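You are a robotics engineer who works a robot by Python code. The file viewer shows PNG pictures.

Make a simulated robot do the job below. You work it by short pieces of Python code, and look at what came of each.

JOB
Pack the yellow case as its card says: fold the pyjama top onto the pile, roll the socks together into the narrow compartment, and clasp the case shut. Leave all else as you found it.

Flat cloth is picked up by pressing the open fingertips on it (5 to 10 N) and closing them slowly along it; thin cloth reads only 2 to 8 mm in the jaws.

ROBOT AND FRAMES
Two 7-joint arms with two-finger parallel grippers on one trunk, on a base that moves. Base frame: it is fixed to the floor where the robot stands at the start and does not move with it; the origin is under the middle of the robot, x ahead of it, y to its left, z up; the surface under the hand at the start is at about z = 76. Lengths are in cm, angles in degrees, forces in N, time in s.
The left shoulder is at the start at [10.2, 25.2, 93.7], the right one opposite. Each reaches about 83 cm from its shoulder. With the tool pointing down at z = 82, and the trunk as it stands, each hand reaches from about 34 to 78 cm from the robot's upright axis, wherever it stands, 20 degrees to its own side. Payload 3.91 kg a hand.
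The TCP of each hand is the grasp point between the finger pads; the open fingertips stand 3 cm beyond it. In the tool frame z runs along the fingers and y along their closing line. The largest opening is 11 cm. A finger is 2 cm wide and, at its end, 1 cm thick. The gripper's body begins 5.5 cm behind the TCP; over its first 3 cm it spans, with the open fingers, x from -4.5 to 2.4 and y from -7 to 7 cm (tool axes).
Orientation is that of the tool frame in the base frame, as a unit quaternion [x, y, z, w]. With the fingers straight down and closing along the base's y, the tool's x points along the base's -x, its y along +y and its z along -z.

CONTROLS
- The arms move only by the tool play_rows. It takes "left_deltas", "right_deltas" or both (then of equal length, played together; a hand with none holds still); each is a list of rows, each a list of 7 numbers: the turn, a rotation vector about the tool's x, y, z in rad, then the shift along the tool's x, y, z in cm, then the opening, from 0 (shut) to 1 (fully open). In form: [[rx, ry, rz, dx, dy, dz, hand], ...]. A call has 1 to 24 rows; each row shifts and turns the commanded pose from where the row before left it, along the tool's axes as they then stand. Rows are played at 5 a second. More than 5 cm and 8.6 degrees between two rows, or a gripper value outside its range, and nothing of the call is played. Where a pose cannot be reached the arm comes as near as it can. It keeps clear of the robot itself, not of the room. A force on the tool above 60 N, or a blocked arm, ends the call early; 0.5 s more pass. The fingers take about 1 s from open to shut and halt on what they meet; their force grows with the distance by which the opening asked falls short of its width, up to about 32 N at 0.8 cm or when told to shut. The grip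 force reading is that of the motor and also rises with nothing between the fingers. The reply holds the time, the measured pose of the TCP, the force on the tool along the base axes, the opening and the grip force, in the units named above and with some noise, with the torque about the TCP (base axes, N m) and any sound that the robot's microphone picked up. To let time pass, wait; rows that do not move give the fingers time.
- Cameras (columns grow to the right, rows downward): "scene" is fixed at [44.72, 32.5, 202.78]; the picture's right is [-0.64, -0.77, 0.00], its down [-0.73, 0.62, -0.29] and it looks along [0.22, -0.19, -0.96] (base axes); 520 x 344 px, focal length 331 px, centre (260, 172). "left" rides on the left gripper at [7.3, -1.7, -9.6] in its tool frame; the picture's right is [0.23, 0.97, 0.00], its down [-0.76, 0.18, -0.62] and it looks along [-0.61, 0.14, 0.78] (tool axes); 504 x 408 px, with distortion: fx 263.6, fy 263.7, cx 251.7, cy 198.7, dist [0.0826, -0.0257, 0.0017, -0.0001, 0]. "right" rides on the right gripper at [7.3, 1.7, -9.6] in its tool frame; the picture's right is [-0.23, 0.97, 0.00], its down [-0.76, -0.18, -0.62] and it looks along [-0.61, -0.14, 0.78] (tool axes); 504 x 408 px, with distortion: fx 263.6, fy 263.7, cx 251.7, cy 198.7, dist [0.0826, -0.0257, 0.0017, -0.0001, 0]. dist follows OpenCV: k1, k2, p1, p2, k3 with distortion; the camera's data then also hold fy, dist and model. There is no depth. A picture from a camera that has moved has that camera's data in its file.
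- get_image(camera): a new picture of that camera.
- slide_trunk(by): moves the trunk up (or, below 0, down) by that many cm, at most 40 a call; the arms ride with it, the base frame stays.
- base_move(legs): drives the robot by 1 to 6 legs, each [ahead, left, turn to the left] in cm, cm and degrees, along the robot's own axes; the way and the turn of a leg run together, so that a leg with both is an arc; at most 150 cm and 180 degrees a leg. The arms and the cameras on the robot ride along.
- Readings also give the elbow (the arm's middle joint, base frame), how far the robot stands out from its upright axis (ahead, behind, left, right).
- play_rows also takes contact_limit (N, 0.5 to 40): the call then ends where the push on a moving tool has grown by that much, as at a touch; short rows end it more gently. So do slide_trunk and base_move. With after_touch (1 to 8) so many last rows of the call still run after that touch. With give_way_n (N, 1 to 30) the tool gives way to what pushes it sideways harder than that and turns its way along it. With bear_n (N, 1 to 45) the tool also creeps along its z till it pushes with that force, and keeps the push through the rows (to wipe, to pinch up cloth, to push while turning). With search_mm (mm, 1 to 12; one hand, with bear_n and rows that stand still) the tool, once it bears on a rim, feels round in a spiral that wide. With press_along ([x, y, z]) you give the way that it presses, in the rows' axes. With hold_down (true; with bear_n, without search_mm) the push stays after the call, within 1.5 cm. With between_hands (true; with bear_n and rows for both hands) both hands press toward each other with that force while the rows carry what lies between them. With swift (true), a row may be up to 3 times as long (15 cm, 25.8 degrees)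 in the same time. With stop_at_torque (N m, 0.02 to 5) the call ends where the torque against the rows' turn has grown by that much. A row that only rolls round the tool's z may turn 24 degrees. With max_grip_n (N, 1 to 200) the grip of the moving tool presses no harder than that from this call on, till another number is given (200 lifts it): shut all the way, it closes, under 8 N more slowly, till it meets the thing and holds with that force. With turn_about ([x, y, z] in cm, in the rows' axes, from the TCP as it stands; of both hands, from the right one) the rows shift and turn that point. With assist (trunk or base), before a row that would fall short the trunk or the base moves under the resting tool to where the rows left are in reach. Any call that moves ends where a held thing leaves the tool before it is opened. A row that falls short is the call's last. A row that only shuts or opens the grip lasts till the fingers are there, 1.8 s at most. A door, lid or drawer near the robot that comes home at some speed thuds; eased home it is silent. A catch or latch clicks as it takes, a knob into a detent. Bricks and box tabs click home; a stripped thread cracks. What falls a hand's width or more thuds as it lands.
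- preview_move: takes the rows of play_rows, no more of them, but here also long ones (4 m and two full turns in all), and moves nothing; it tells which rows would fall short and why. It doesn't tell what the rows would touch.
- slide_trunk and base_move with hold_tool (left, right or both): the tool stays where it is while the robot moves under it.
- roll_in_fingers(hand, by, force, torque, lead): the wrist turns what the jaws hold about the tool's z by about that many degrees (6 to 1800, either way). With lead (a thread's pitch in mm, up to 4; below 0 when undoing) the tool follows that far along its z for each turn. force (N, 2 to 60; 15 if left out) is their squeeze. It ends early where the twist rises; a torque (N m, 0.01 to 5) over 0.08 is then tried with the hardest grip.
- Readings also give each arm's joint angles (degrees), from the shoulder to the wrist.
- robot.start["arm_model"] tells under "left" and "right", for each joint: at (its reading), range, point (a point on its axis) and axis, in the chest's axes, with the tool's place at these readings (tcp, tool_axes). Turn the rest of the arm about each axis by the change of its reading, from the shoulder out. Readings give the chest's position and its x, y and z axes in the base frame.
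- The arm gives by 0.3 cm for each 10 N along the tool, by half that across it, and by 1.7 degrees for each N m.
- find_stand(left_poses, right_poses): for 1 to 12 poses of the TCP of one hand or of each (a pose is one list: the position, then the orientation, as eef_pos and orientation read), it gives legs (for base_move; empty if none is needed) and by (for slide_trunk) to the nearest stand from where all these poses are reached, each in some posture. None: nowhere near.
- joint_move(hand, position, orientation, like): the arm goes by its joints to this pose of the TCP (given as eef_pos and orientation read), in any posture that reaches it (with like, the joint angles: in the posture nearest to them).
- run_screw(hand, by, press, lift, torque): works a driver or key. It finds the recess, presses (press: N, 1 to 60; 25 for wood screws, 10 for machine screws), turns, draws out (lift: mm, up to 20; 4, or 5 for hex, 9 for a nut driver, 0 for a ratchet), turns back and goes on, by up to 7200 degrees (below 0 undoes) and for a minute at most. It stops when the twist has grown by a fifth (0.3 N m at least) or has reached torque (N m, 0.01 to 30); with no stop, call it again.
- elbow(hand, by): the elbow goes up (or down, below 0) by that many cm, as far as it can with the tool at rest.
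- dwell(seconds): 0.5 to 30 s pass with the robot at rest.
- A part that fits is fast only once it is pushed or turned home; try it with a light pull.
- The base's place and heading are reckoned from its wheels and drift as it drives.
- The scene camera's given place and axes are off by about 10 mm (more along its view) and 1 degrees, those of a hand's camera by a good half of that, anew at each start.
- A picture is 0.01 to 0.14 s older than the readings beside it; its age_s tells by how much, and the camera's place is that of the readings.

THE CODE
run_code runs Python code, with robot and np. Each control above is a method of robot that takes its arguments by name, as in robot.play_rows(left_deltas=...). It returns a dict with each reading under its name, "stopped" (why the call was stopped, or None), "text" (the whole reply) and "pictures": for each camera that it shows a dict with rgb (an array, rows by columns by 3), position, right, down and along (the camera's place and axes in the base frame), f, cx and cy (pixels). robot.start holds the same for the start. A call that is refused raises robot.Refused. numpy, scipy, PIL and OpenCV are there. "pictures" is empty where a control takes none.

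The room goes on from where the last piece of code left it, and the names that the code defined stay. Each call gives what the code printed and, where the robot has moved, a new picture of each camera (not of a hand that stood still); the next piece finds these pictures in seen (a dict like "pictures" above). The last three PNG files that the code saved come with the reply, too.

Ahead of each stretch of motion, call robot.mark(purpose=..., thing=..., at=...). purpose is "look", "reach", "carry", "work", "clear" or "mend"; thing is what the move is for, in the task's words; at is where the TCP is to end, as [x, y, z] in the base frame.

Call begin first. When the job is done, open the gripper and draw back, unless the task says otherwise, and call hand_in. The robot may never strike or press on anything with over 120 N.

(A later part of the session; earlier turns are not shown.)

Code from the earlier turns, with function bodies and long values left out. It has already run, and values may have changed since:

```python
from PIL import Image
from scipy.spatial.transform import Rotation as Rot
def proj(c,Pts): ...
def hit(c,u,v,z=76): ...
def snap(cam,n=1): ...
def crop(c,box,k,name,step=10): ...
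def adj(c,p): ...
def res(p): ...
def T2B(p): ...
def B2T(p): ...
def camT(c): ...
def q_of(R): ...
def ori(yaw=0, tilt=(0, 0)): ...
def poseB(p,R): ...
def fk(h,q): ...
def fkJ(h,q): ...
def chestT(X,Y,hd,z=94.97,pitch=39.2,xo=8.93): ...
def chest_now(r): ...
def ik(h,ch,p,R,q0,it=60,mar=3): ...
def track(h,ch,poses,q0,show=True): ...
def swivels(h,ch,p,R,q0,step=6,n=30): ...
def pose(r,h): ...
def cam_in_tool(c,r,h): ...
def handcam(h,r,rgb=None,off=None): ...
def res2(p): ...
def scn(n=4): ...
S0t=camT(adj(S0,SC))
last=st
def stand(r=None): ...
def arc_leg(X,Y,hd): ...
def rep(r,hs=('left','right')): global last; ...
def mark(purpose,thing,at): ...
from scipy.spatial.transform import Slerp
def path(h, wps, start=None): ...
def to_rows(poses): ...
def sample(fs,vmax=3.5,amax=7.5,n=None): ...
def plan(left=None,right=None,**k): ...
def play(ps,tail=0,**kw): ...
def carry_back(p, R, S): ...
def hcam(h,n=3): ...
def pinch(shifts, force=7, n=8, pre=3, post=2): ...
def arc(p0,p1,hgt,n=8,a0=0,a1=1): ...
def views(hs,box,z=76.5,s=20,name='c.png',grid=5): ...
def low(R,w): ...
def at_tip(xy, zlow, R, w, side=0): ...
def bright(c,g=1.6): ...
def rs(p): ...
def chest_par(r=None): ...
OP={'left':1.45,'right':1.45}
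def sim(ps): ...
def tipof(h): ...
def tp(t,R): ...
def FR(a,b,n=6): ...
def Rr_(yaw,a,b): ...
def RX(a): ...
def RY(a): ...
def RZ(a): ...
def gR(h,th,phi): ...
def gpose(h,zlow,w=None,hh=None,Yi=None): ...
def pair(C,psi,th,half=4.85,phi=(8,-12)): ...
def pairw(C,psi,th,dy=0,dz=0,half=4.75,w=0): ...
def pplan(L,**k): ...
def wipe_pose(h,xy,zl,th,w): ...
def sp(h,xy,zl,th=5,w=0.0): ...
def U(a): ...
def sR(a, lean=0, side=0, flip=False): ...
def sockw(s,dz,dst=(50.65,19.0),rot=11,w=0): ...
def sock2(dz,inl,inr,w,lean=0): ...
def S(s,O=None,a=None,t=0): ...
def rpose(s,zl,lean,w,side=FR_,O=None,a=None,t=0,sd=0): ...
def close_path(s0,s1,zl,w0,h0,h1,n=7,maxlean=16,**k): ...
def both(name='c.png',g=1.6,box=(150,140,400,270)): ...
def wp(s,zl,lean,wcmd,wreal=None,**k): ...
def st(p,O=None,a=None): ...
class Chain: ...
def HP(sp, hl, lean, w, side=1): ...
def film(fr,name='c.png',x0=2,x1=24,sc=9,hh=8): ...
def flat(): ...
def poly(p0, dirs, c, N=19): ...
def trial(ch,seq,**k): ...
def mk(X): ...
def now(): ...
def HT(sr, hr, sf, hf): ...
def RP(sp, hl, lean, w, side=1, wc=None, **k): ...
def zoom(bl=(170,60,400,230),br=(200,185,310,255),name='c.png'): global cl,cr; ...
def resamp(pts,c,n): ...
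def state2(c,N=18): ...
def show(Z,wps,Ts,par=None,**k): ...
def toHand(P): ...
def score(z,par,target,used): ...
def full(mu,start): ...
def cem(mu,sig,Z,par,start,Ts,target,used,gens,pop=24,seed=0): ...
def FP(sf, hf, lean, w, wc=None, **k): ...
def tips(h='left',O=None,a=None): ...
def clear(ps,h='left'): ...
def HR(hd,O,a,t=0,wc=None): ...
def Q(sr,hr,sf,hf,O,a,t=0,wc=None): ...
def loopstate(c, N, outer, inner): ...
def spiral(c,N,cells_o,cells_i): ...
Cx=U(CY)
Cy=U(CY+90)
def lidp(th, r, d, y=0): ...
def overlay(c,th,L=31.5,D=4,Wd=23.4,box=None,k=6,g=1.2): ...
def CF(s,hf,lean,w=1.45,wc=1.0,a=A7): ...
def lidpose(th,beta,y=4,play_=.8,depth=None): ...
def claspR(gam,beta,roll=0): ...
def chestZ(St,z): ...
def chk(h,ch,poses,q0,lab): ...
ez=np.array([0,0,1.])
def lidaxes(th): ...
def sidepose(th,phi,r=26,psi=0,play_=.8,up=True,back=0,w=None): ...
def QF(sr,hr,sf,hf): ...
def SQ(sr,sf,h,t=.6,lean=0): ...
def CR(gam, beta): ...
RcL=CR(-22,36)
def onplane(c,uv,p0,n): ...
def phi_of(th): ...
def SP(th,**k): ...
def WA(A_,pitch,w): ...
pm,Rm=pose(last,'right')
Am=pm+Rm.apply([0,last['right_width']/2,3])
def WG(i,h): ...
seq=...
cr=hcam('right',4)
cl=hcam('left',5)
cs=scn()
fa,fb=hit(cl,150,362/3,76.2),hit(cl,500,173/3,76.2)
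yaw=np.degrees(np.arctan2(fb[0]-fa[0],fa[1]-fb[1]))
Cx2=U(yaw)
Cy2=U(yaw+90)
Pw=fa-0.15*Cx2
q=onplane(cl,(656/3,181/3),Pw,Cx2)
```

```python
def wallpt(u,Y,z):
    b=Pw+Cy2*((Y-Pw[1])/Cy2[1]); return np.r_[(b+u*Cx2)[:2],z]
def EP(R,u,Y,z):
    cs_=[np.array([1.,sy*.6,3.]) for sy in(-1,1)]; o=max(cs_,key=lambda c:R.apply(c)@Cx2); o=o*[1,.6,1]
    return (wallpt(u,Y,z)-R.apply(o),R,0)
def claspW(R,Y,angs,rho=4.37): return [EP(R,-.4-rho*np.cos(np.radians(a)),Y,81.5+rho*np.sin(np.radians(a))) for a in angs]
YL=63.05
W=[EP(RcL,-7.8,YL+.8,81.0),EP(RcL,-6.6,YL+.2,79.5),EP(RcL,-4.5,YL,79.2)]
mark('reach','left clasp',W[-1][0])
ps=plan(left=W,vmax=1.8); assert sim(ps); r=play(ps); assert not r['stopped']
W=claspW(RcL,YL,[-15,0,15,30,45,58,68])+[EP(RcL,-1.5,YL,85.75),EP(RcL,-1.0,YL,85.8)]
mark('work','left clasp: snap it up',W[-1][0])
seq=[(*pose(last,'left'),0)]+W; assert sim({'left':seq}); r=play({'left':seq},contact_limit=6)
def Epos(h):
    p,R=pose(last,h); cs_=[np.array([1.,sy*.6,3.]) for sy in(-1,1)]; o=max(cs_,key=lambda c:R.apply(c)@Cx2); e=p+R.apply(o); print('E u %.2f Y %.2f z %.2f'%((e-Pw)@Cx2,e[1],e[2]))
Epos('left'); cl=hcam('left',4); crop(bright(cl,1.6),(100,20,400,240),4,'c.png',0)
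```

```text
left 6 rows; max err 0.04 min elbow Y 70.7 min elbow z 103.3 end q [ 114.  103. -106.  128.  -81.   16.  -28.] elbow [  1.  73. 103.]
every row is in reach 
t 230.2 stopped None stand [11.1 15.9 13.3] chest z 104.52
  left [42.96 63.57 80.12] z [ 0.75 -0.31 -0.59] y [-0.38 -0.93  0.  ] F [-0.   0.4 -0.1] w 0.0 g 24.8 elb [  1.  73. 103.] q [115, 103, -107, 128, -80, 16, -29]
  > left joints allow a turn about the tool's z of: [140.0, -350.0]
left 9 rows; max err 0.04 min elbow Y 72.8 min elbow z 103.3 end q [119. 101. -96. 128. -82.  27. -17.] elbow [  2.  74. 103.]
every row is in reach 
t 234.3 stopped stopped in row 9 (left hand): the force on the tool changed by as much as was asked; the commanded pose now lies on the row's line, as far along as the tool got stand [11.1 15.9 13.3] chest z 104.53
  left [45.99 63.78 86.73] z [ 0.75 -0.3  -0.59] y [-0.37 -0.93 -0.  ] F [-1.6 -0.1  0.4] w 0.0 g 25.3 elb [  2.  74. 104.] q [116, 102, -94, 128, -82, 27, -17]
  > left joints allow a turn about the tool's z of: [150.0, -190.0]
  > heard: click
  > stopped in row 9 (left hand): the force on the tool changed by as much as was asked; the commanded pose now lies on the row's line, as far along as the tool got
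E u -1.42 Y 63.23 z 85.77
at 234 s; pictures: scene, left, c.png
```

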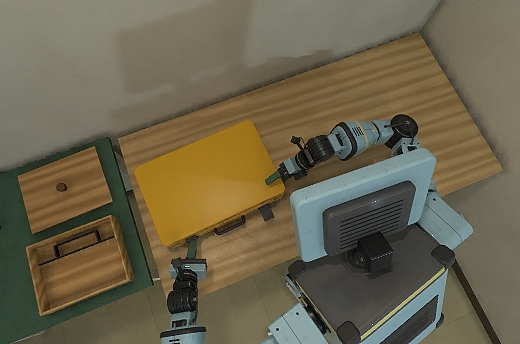

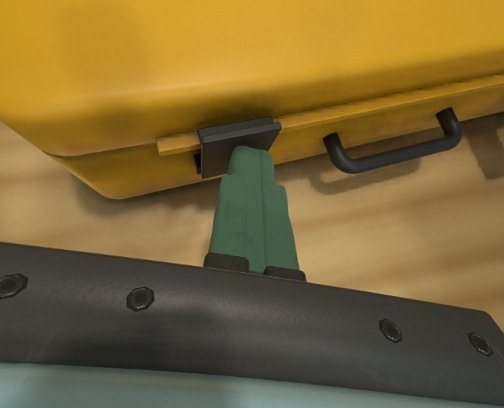

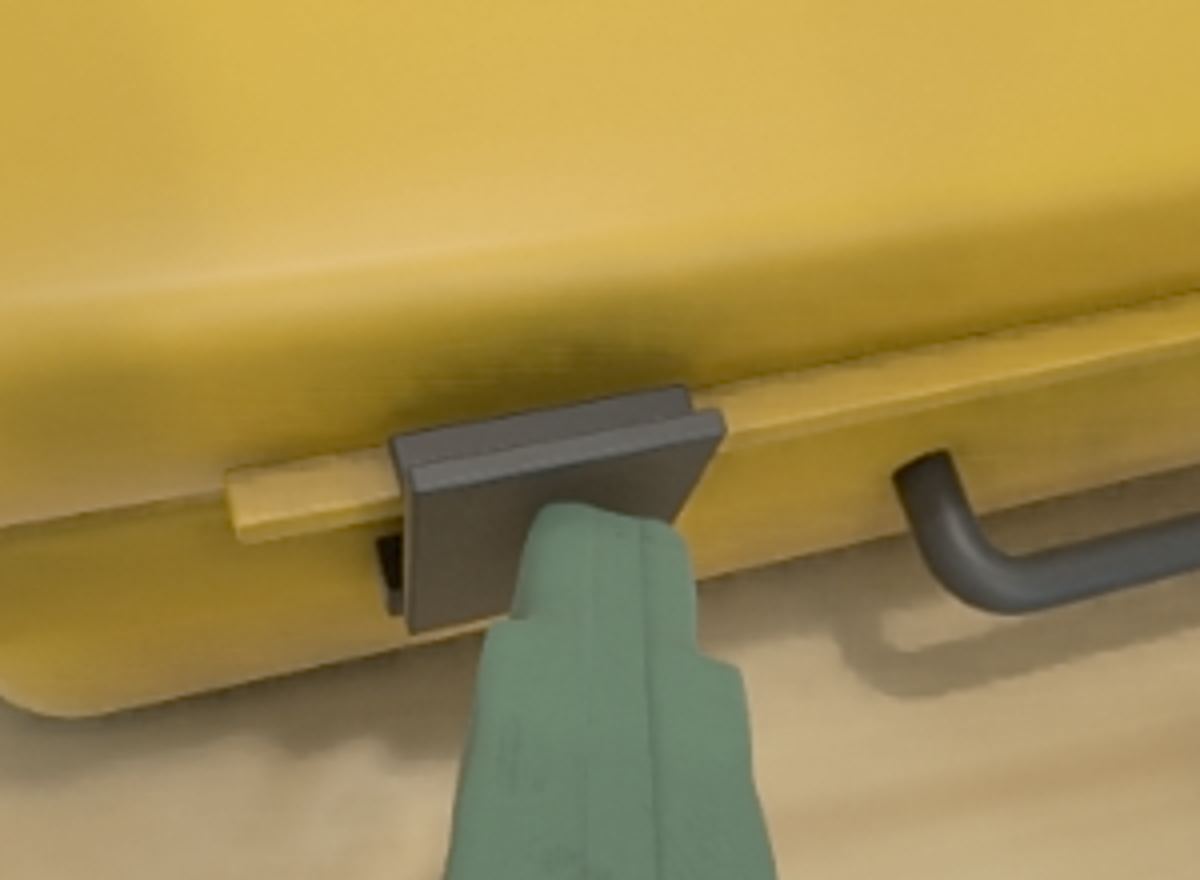

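```python
RcR=CR(38,36); YR=34.7
pl,Rl=pose(last,'left'); pr,Rr=pose(last,'right'); sr=Slerp([0,1],Rot.concatenate([Rr,RcR])); print(np.degrees((Rr.inv()*RcR).magnitude()))
WR=[(tp([56,22.3,88.3],sr(.12)),sr(.12),6.5,.17),(tp([48.5,22.5,86.5],sr(.55)),sr(.55),2.5,.48),EP(RcR,-8.2,YR-4.6,81.3)[:1]+(sr(.95),0,.78),EP(RcR,-6.7,YR-1.7,79.5)+(.9,),EP(RcR,-4.5,YR,79.2)+(1.,)]
WL=[(pl+[-3.5,1.2,1.5],Rl,0,.4),(pl+[-6.5,3,3],Rl,3,1.)]
ps=plan(left=WL,right=WR,vmax=2.6,amax=7.5); ok=sim(ps)
def boxd(q):
    u=(q-Pw)@Cx2; v=(q-Pw)@Cy2; lo=np.array([0,-44.6,76]); hi=np.array([31.5,2.6,88]); x=np.array([u,v,q[2]]); return np.linalg.norm(np.maximum(np.maximum(lo-x,x-hi),0))
def handclear(seq):
    out=[]
    for p,R,w in seq:
        pts=[(x,sy*(w/2+t),z) for x in(-1,1) for sy in(-1,1) for t,z in((0,3),(1,3),(1.5,0),(1.8,-5))]+[(x,y,z) for x in(-4.5,2.4) for y in(-7,7) for z in(-5.5,-8.5)]+[(10,0,-8),(10,3,-10)]
        P=p+R.apply(pts); out.append((round(min(boxd(q) for q in P),1),round(P[:,2].min()-76.2,1)))
    return out
print([(float(a),float(b)) for a,b in handclear(ps['right'])])
Wc=claspW(RcR,YR,[-15,0,15,30,45,58,68])+[EP(RcR,-1.5,YR,85.75),EP(RcR,-.9,YR,85.8)]
print([(float(a),float(b)) for a,b in handclear(Wc)])
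allp=ps['right'][::2]+[ps['right'][-1]]+Wc; print(robot.preview_move(right_deltas=to_rows(allp))['text'])
```

```text
66.4241479212125
left 14 rows; max err 0.03 min elbow Y 70.2 min elbow z 103.7 end q [121. 115. -93. 130. -65.  36. -35.] elbow [ -5.  70. 104.]
right 14 rows; max err 6.07 min elbow Y -22.4 min elbow z 86.1 end q [ 105.    3. -103.  128.   13. -101.  -84.] elbow [55.  2. 92.]
right hand would fall short: row 6, 7, 8, 9 (row 6: joint 4 at its end (1 is at the shoulder); short by 1.4 cm and 4.0 degrees; another posture of the arm reaches the last pose; with assist the robot looks for a place from which the rows are in reach) 
[(1.6, 7.7), (2.7, 8.3), (2.7, 8.8), (2.8, 9.3), (2.4, 9.4), (2.4, 9.3), (3.7, 9.0), (5.2, 8.5), (5.9, 7.5), (6.3, 6.3), (7.2, 5.0), (7.8, 3.8), (7.4, 2.5), (6.1, 1.6), (4.1, 1.4)]
[(4.3, 2.6), (4.4, 3.7), (4.3, 4.8), (3.8, 5.9), (3.1, 6.8), (2.4, 7.4), (1.7, 7.7), (1.1, 7.9), (0.5, 8.0)]
right hand would fall short: row 3, 4, 5, 6 (row 3: joint 4 at its end (1 is at the shoulder); short by 1.4 cm and 4.0 degrees; another posture of the arm reaches the last pose; with assist the robot looks for a place from which the rows are in reach)
at 234 s; pictures: scene
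```

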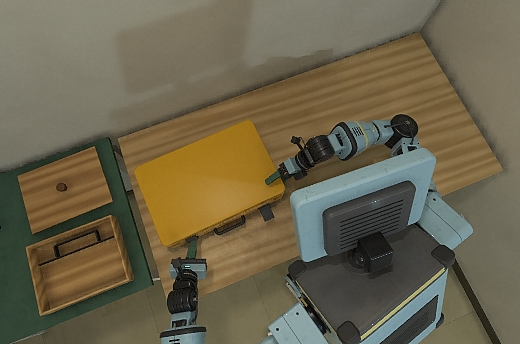

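```python
for gam in (38,45,32):
    RcR=CR(gam,36); sr=Slerp([0,1],Rot.concatenate([Rr,RcR]))
    WR=[(tp([57.8,27,92.3],sr(.04)),sr(.04),6.5,.15),(tp([52.5,33.5,92.3],sr(.5)),sr(.5),2.5,.42),(tp([45.3,35,87.5],sr(.9)),sr(.9),0,.68),EP(RcR,-7.5,YR+.3,81.3)+(.83,),EP(RcR,-6.6,YR,79.5)+(.91,),EP(RcR,-4.5,YR,79.2)+(1.,)]
    ps=plan(left=WL,right=WR,vmax=2.6,amax=7.5); ok=sim(ps)
    print(gam,[(float(a),float(b)) for a,b in handclear(ps['right'])])
    Wc=claspW(RcR,YR,[-15,0,15,30,45,58,68])+[EP(RcR,-1.5,YR,85.75),EP(RcR,-.9,YR,85.8)]
    print([(float(a),float(b)) for a,b in handclear(Wc)])
    allp=ps['right'][::2]+[ps['right'][-1]]+Wc; print(robot.preview_move(right_deltas=to_rows(allp))['text'])
```

```text
left 15 rows; max err 0.03 min elbow Y 70.2 min elbow z 103.7 end q [121. 115. -93. 130. -65.  36. -35.] elbow [ -5.  70. 104.]
right 15 rows; max err 0.04 min elbow Y -17.8 min elbow z 96.0 end q [ 124.   -4. -115.  128.   24.  -94.  -63.] elbow [ 56.   6. 102.]
every row is in reach 
38 [(1.6, 7.7), (2.1, 10.4), (2.8, 13.1), (2.3, 13.5), (2.0, 13.8), (2.3, 14.1), (2.7, 14.5), (2.9, 14.6), (3.4, 13.9), (4.0, 12.7), (5.1, 11.2), (6.1, 9.1), (6.7, 6.7), (7.1, 4.3), (6.5, 1.9), (4.1, 1.4)]
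[(4.3, 2.6), (4.4, 3.7), (4.3, 4.8), (3.8, 5.9), (3.1, 6.8), (2.4, 7.4), (1.7, 7.7), (1.1, 7.9), (0.5, 8.0)]
every row is in reach
left 15 rows; max err 0.03 min elbow Y 70.2 min elbow z 103.7 end q [121. 115. -93. 130. -65.  36. -35.] elbow [ -5.  70. 104.]
right 15 rows; max err 0.04 min elbow Y -17.8 min elbow z 96.0 end q [ 121.    2. -114.  131.   19.  -89.  -71.] elbow [ 57.   3. 101.]
every row is in reach 
45 [(1.6, 7.7), (2.1, 10.4), (2.8, 13.1), (2.3, 13.4), (2.0, 13.8), (2.3, 14.1), (2.6, 14.4), (2.8, 14.6), (3.3, 13.9), (3.9, 12.7), (5.0, 11.2), (6.0, 9.1), (6.6, 6.7), (7.0, 4.3), (6.5, 1.9), (4.1, 1.4)]
[(4.2, 2.6), (4.3, 3.7), (4.2, 4.8), (3.8, 5.9), (3.1, 6.8), (2.3, 7.4), (1.6, 7.7), (1.1, 7.9), (0.5, 8.0)]
every row is in reach
left 15 rows; max err 0.03 min elbow Y 70.2 min elbow z 103.7 end q [121. 115. -93. 130. -65.  36. -35.] elbow [ -5.  70. 104.]
right 15 rows; max err 0.04 min elbow Y -17.8 min elbow z 96.0 end q [ 125.   -8. -115.  126.   30.  -98.  -57.] elbow [ 55.   8. 103.]
right hand would fall short: row 10 (row 10: the arm would meet the robot's body; short by 0.7 cm and 2.0 degrees; another posture of the arm reaches the last pose; with assist the robot looks for a place from which the rows are in reach) 
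32 [(1.6, 7.7), (2.1, 10.4), (2.8, 13.1), (2.3, 13.5), (2.1, 13.9), (2.4, 14.2), (2.7, 14.5), (2.9, 14.6), (3.5, 13.9), (4.0, 12.7), (5.2, 11.2), (6.2, 9.1), (6.8, 6.7), (7.1, 4.3), (6.6, 1.9), (4.2, 1.4)]
[(4.3, 2.6), (4.5, 3.7), (4.3, 4.8), (3.9, 5.9), (3.2, 6.8), (2.4, 7.4), (1.7, 7.7), (1.2, 7.9), (0.6, 8.0)]
right hand would fall short: row 5 (row 5: the arm would meet the robot's body; short by 0.6 cm and 2.0 degrees; another posture of the arm reaches the last pose; with assist the robot looks for a place from which the rows are in reach)
at 234 s; pictures: scene
```

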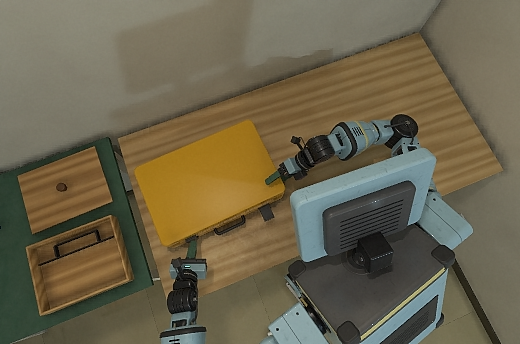

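```python
RcR=CR(43,36); sr=Slerp([0,1],Rot.concatenate([Rr,RcR]))
WR=[(tp([57.8,27,92.3],sr(.04)),sr(.04),6.5,.15),(tp([52.5,33.5,92.3],sr(.5)),sr(.5),2.5,.42),(tp([45.3,35,87.5],sr(.9)),sr(.9),0,.68),EP(RcR,-7.6,YR+.2,81.3)+(.83,),EP(RcR,-6.7,YR,79.5)+(.91,),EP(RcR,-4.5,YR,79.2)+(1.,)]
ps=plan(left=WL,right=WR,vmax=2.3,amax=7.5); assert sim(ps)
mark('reach','right clasp',WR[-1][0]); r=play(ps); Epos('right')
cr=hcam('right',4); crop(bright(cr,1.6),(60,0,460,240),3,'b.png',0)
assert not r['stopped'] and np.linalg.norm(last['right_contact_force'])<4
e=pose(last,'right')[0]-WR[-1][0]; assert np.linalg.norm(e)<.4
Wc=claspW(RcR,YR,[-15,0,15,30,45,58,68])+[EP(RcR,-1.5,YR,85.75),EP(RcR,-.8,YR,85.8)]
mark('work','right clasp: snap it up',Wc[-1][0])
seq=[(*pose(last,'right'),0)]+Wc; assert sim({'right':seq}); r=play({'right':seq},contact_limit=6); Epos('right')
cr=hcam('right',4); crop(bright(cr,1.6),(100,20,400,240),4,'c.png',0)
```

```text
left 17 rows; max err 0.03 min elbow Y 70.2 min elbow z 103.7 end q [121. 115. -93. 130. -65.  36. -35.] elbow [ -5.  70. 104.]
right 17 rows; max err 0.04 min elbow Y -17.8 min elbow z 96.0 end q [ 122.    0. -114.  130.   21.  -90.  -69.] elbow [ 56.   4. 101.]
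every row is in reach 
t 238.1 stopped None stand [11.1 15.9 13.3] chest z 104.55
  left [39.49 66.82 89.7 ] z [ 0.75 -0.3  -0.59] y [-0.37 -0.93 -0.  ] F [-0.1  0.2  0.2] w 3.04 g 0.1 elb [ -5.  70. 104.] q [120, 116, -93, 130, -64, 36, -36]
  right [45.11 32.67 80.12] z [ 0.59  0.55 -0.59] y [ 0.68 -0.73 -0.  ] F [-0.1 -0.  -0.3] w 0.0 g 25.5 elb [ 56.   3. 101.] q [122, 0, -114, 130, 20, -90, -69]
  > left joints allow a turn about the tool's z of: [140.0, -330.0]
  > right joints allow a turn about the tool's z of: [240.0, -50.0]
E u -4.32 Y 34.28 z 79.17
right 9 rows; max err 0.03 min elbow Y -0.0 min elbow z 100.9 end q [ 129.    7. -105.  131.   30.  -85.  -76.] elbow [ 57.  -0. 106.]
every row is in reach 
t 242.4 stopped stopped in row 9 (right hand): the force on the tool changed by as much as was asked; the commanded pose now lies on the row's line, as far along as the tool got stand [11.1 15.9 13.3] chest z 104.56
  right [48.23 32.84 86.76] z [ 0.59  0.55 -0.59] y [ 0.69 -0.73 -0.  ] F [-2.1  0.1 -0.3] w 0.0 g 24.2 elb [ 57.   0. 105.] q [128, 6, -104, 131, 31, -86, -76]
  > right joints allow a turn about the tool's z of: [230.0, -110.0]
  > heard: click
  > stopped in row 9 (right hand): the force on the tool changed by as much as was asked; the commanded pose now lies on the row's line, as far along as the tool got
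E u -1.21 Y 34.47 z 85.80
at 242 s; pictures: scene, right, left, b.png, c.png
```

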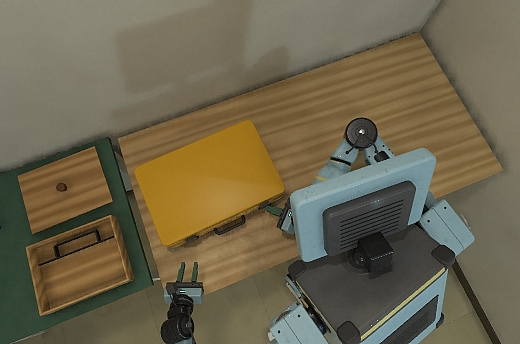

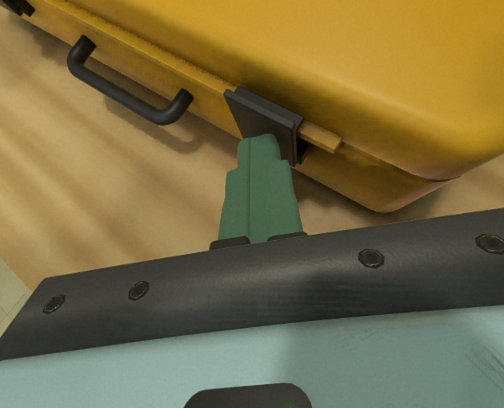

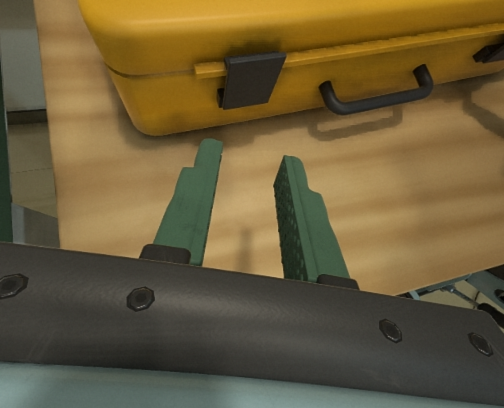

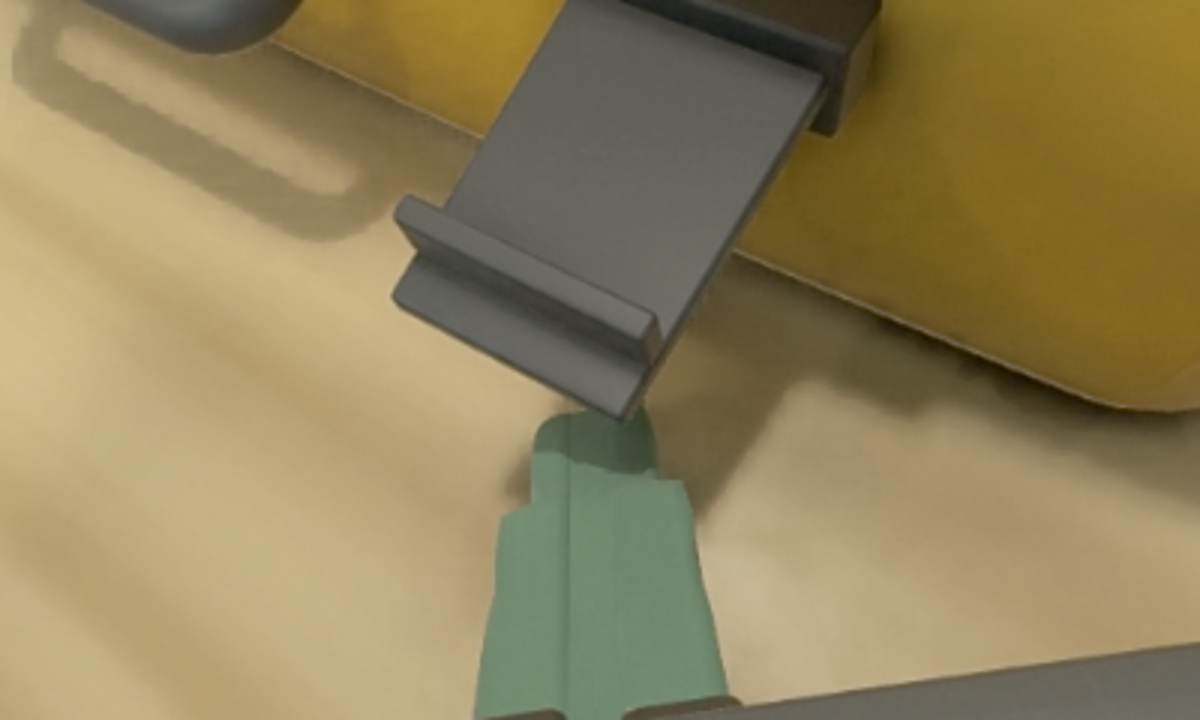

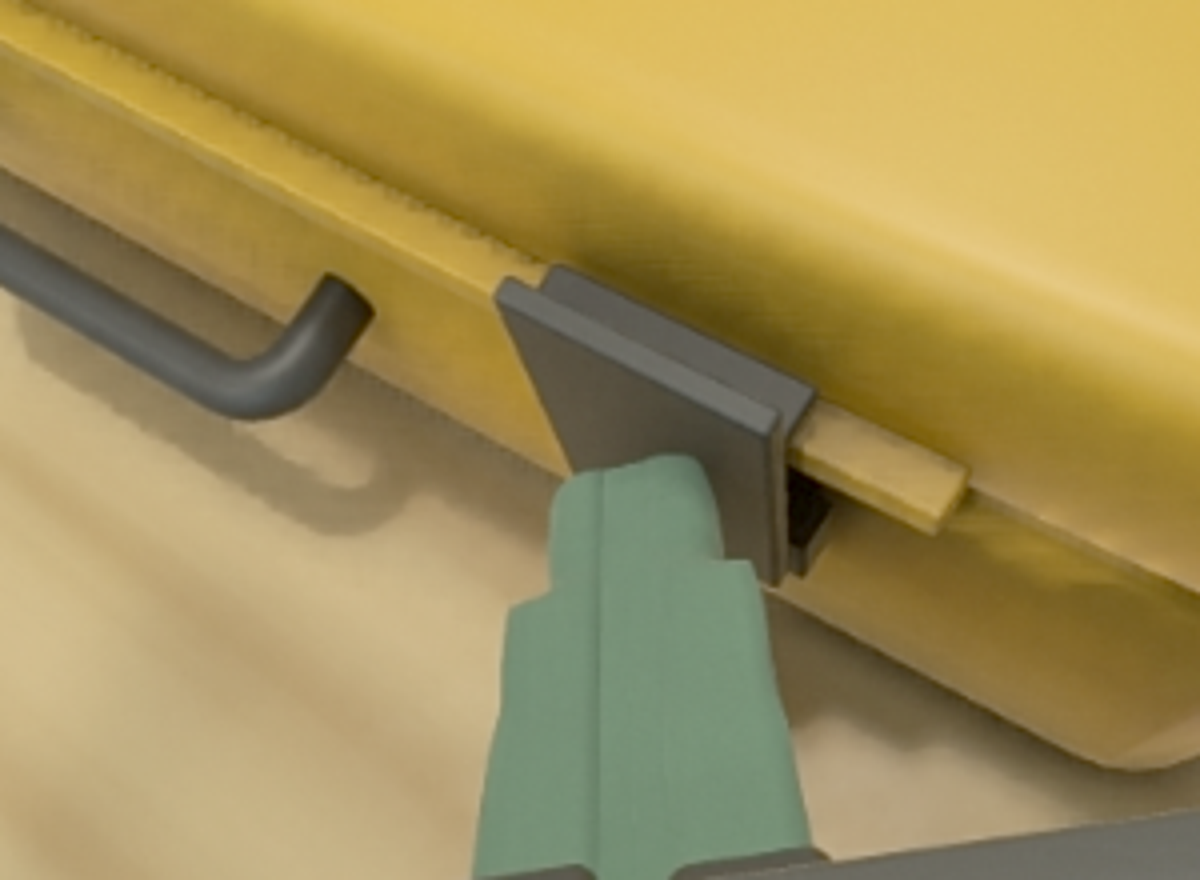

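```python
pl,Rl=pose(last,'left'); pr,Rr=pose(last,'right')
WR=[(pr+[-2.2,-.3,1.2],Rr,0,.22),(pr+[-2.8,0,6.5],Rr,4,.6),(pr+[-1.5,0,13],Rr,9,1.)]
WL=[(pl+[-.5,1,7],Rl,9,1.)]
ps=plan(left=WL,right=WR,vmax=2.2); ok=sim(ps); print([(float(a),float(b)) for a,b in handclear(ps['right'])])
if ok:
    mark('clear','yellow case',WR[-1][0]); r=play(ps)
    cl=hcam('left',4); cr=hcam('right',4); cs=scn(6)
    a=crop(bright(cl,1.4),(0,0,504,260),2,None,0); b=crop(bright(cr,1.4),(0,0,504,260),2,None,0)
    im=Image.new('RGB',(1008,1040)); im.paste(a,(0,0)); im.paste(b,(0,520)); im.save('c.png')
    im=Image.new('RGB',(1040,1376)); im.paste(Image.fromarray(S0t['rgb']).resize((1040,688),Image.LANCZOS),(0,0)); im.paste(Image.fromarray(cs['rgb']).resize((1040,688),Image.LANCZOS),(0,688)); im.save('b.png')
```

```text
left 7 rows; max err 0.04 min elbow Y 70.0 min elbow z 104.1 end q [123. 116. -81. 128. -60.  48. -31.] elbow [ -6.  70. 104.]
right 7 rows; max err 0.05 min elbow Y -0.6 min elbow z 105.4 end q [139.   7. -85. 132.  53. -90. -84.] elbow [ 56.  -1. 113.]
right hand would fall short: row 4, 5, 6, 7 (row 4: the arm would meet the robot's body; short by 0.9 cm and 0.0 degrees; the last pose is in reach with the trunk moved by -5.0 cm; with assist the robot looks for a place from which the rows are in reach) 
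[(1.0, 8.0), (2.9, 8.8), (3.1, 10.7), (3.8, 12.7), (4.5, 14.8), (5.7, 16.9), (7.3, 19.0), (9.2, 21.0)]
at 242 s; pictures: scene
```

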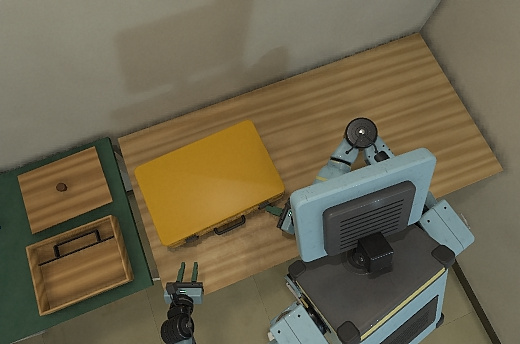

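```python
WR=[(pr+[-1.8,-.2,1.2],Rr,0,.2),(pr+[-.6,0,6.3],Rr,3,.55),(pr+[3.5,-.5,14],Rr,9,1.)]
ps=plan(left=WL,right=WR,vmax=2.2); ok=sim(ps); print([(float(a),float(b)) for a,b in handclear(ps['right'])])
if ok:
    mark('clear','yellow case',WR[-1][0]); r=play(ps)
    cl=hcam('left',4); cr=hcam('right',4); cs=scn(6)
    a=crop(bright(cl,1.4),(0,0,504,260),2,None,0); b=crop(bright(cr,1.4),(0,0,504,260),2,None,0)
    im=Image.new('RGB',(1008,1040)); im.paste(a,(0,0)); im.paste(b,(0,520)); im.save('c.png')
    im=Image.new('RGB',(1040,1376)); im.paste(Image.fromarray(S0t['rgb']).resize((1040,688),Image.LANCZOS),(0,0)); im.paste(Image.fromarray(cs['rgb']).resize((1040,688),Image.LANCZOS),(0,688)); im.save('b.png')
```

```text
left 8 rows; max err 0.04 min elbow Y 70.0 min elbow z 104.1 end q [123. 116. -81. 128. -60.  48. -31.] elbow [ -6.  70. 104.]
right 8 rows; max err 0.05 min elbow Y -4.6 min elbow z 105.4 end q [140.  14. -86. 128.  53. -82. -91.] elbow [ 57.  -5. 113.]
every row is in reach 
[(1.0, 8.0), (2.7, 8.9), (2.2, 10.9), (2.4, 12.9), (3.3, 14.9), (4.9, 16.7), (6.7, 18.5), (8.5, 20.3), (10.2, 22.0)]
t 244.4 stopped None stand [11.1 15.9 13.3] chest z 104.62
  left [38.98 67.83 96.7 ] z [ 0.75 -0.3  -0.59] y [-0.37 -0.93 -0.  ] F [-0.2  0.3  0.4] w 8.96 g 0.1 elb [ -6.  70. 104.] q [124, 116, -81, 128, -60, 48, -31]
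  right [ 51.78  32.37 100.8 ] z [ 0.59  0.55 -0.59] y [ 0.69 -0.73  0.  ] F [-0.2  0.3 -0.5] w 8.96 g 0.1 elb [ 57.  -4. 113.] q [140, 14, -86, 128, 53, -83, -91]
  > left joints allow a turn about the tool's z of: [150.0, -300.0]
  > right joints allow a turn about the tool's z of: [300.0, -100.0]
at 244 s; pictures: scene, right, left, c.png, b.png
```

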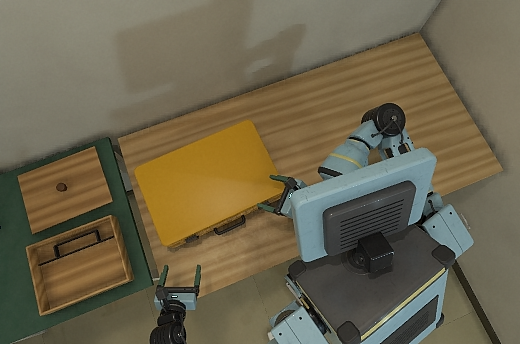

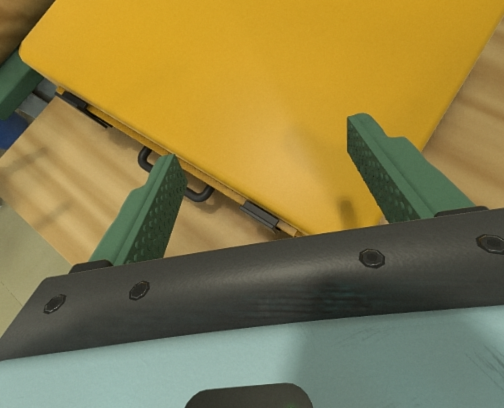

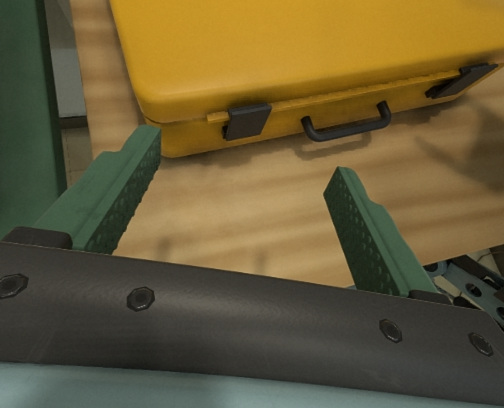

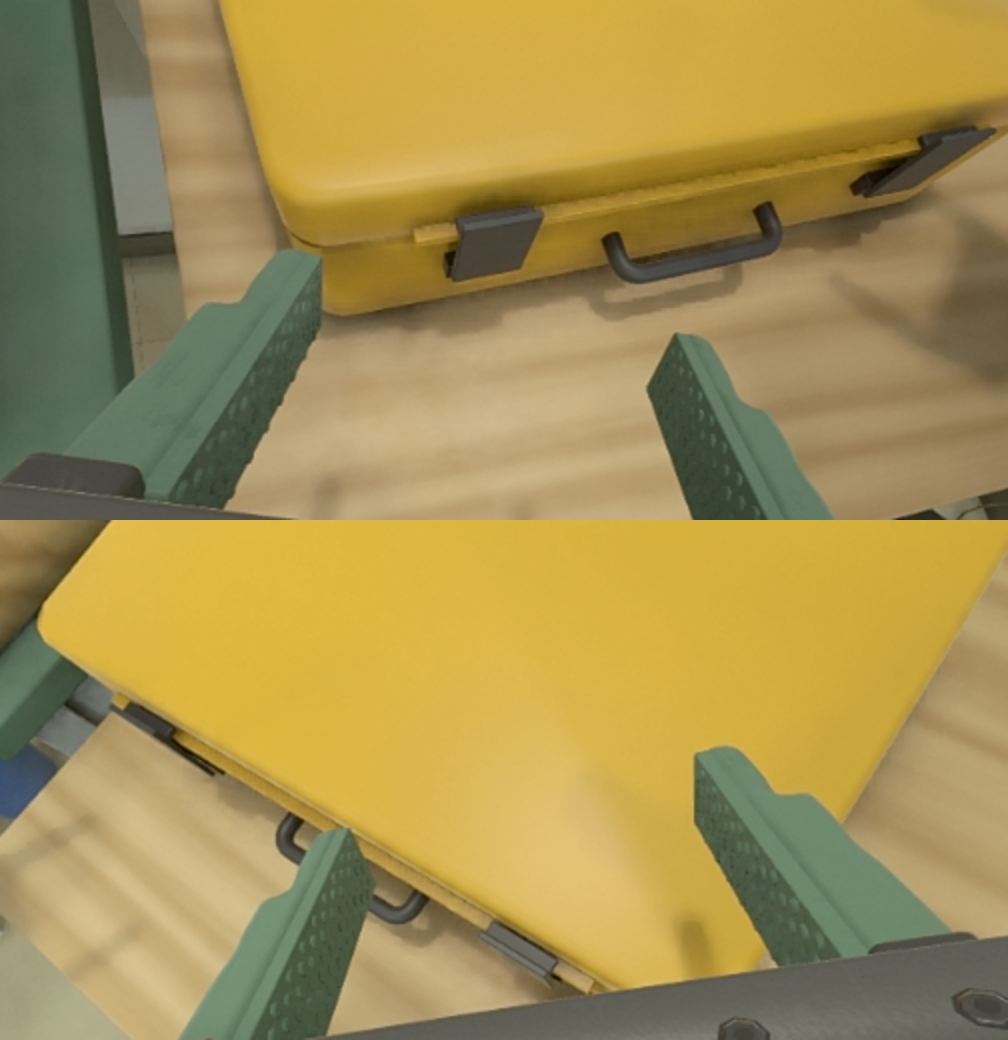

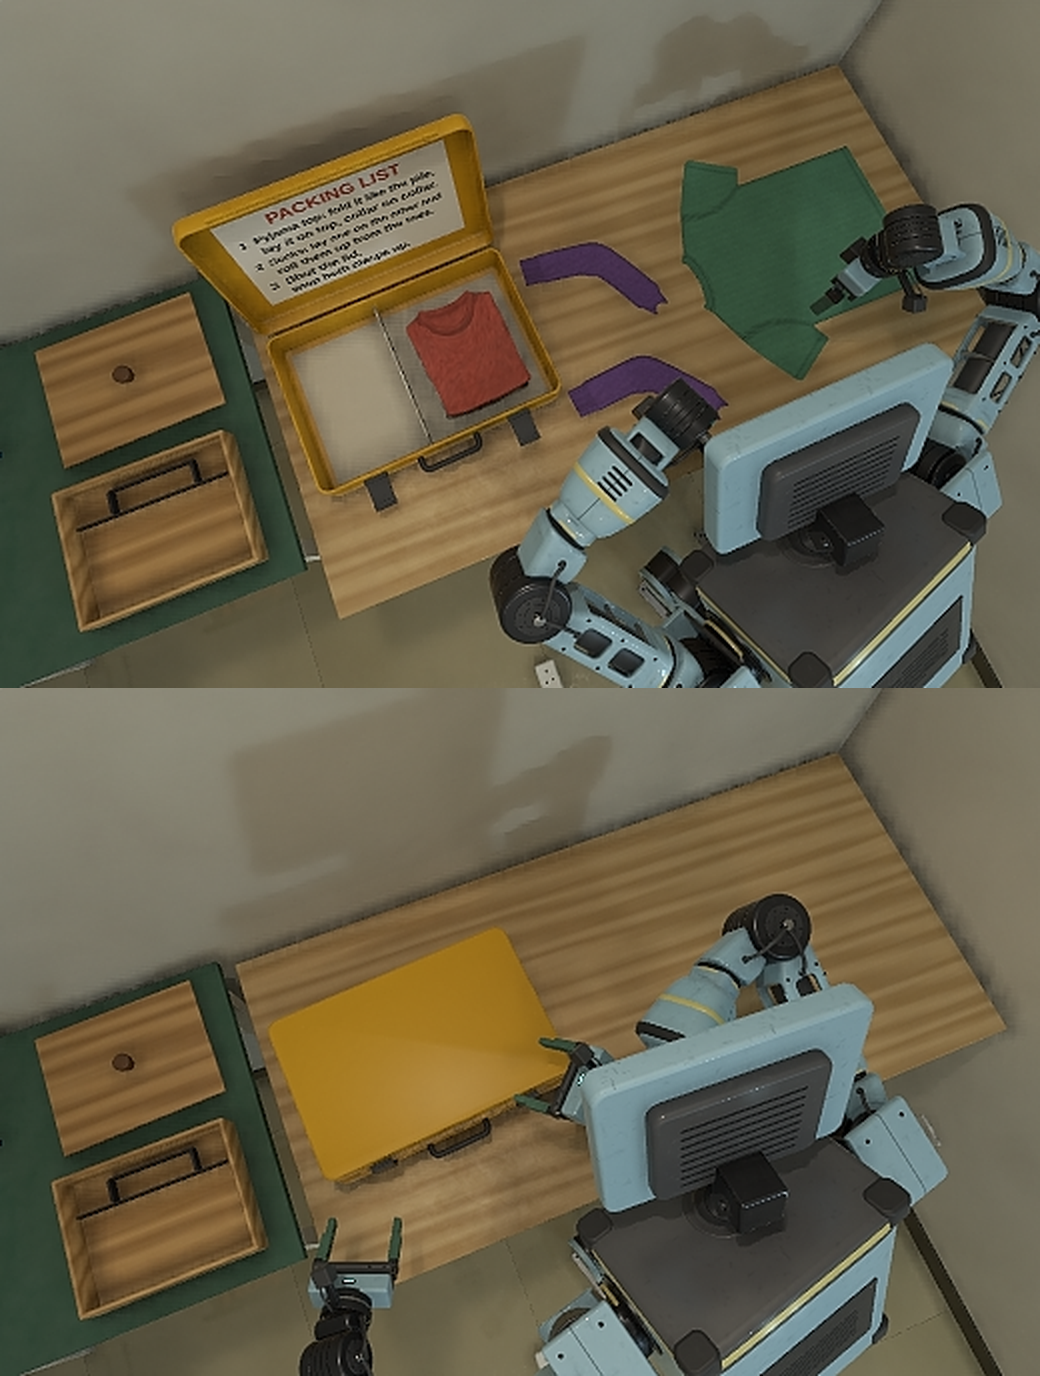

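Request:
hand_in()

```text
Handed in.
```

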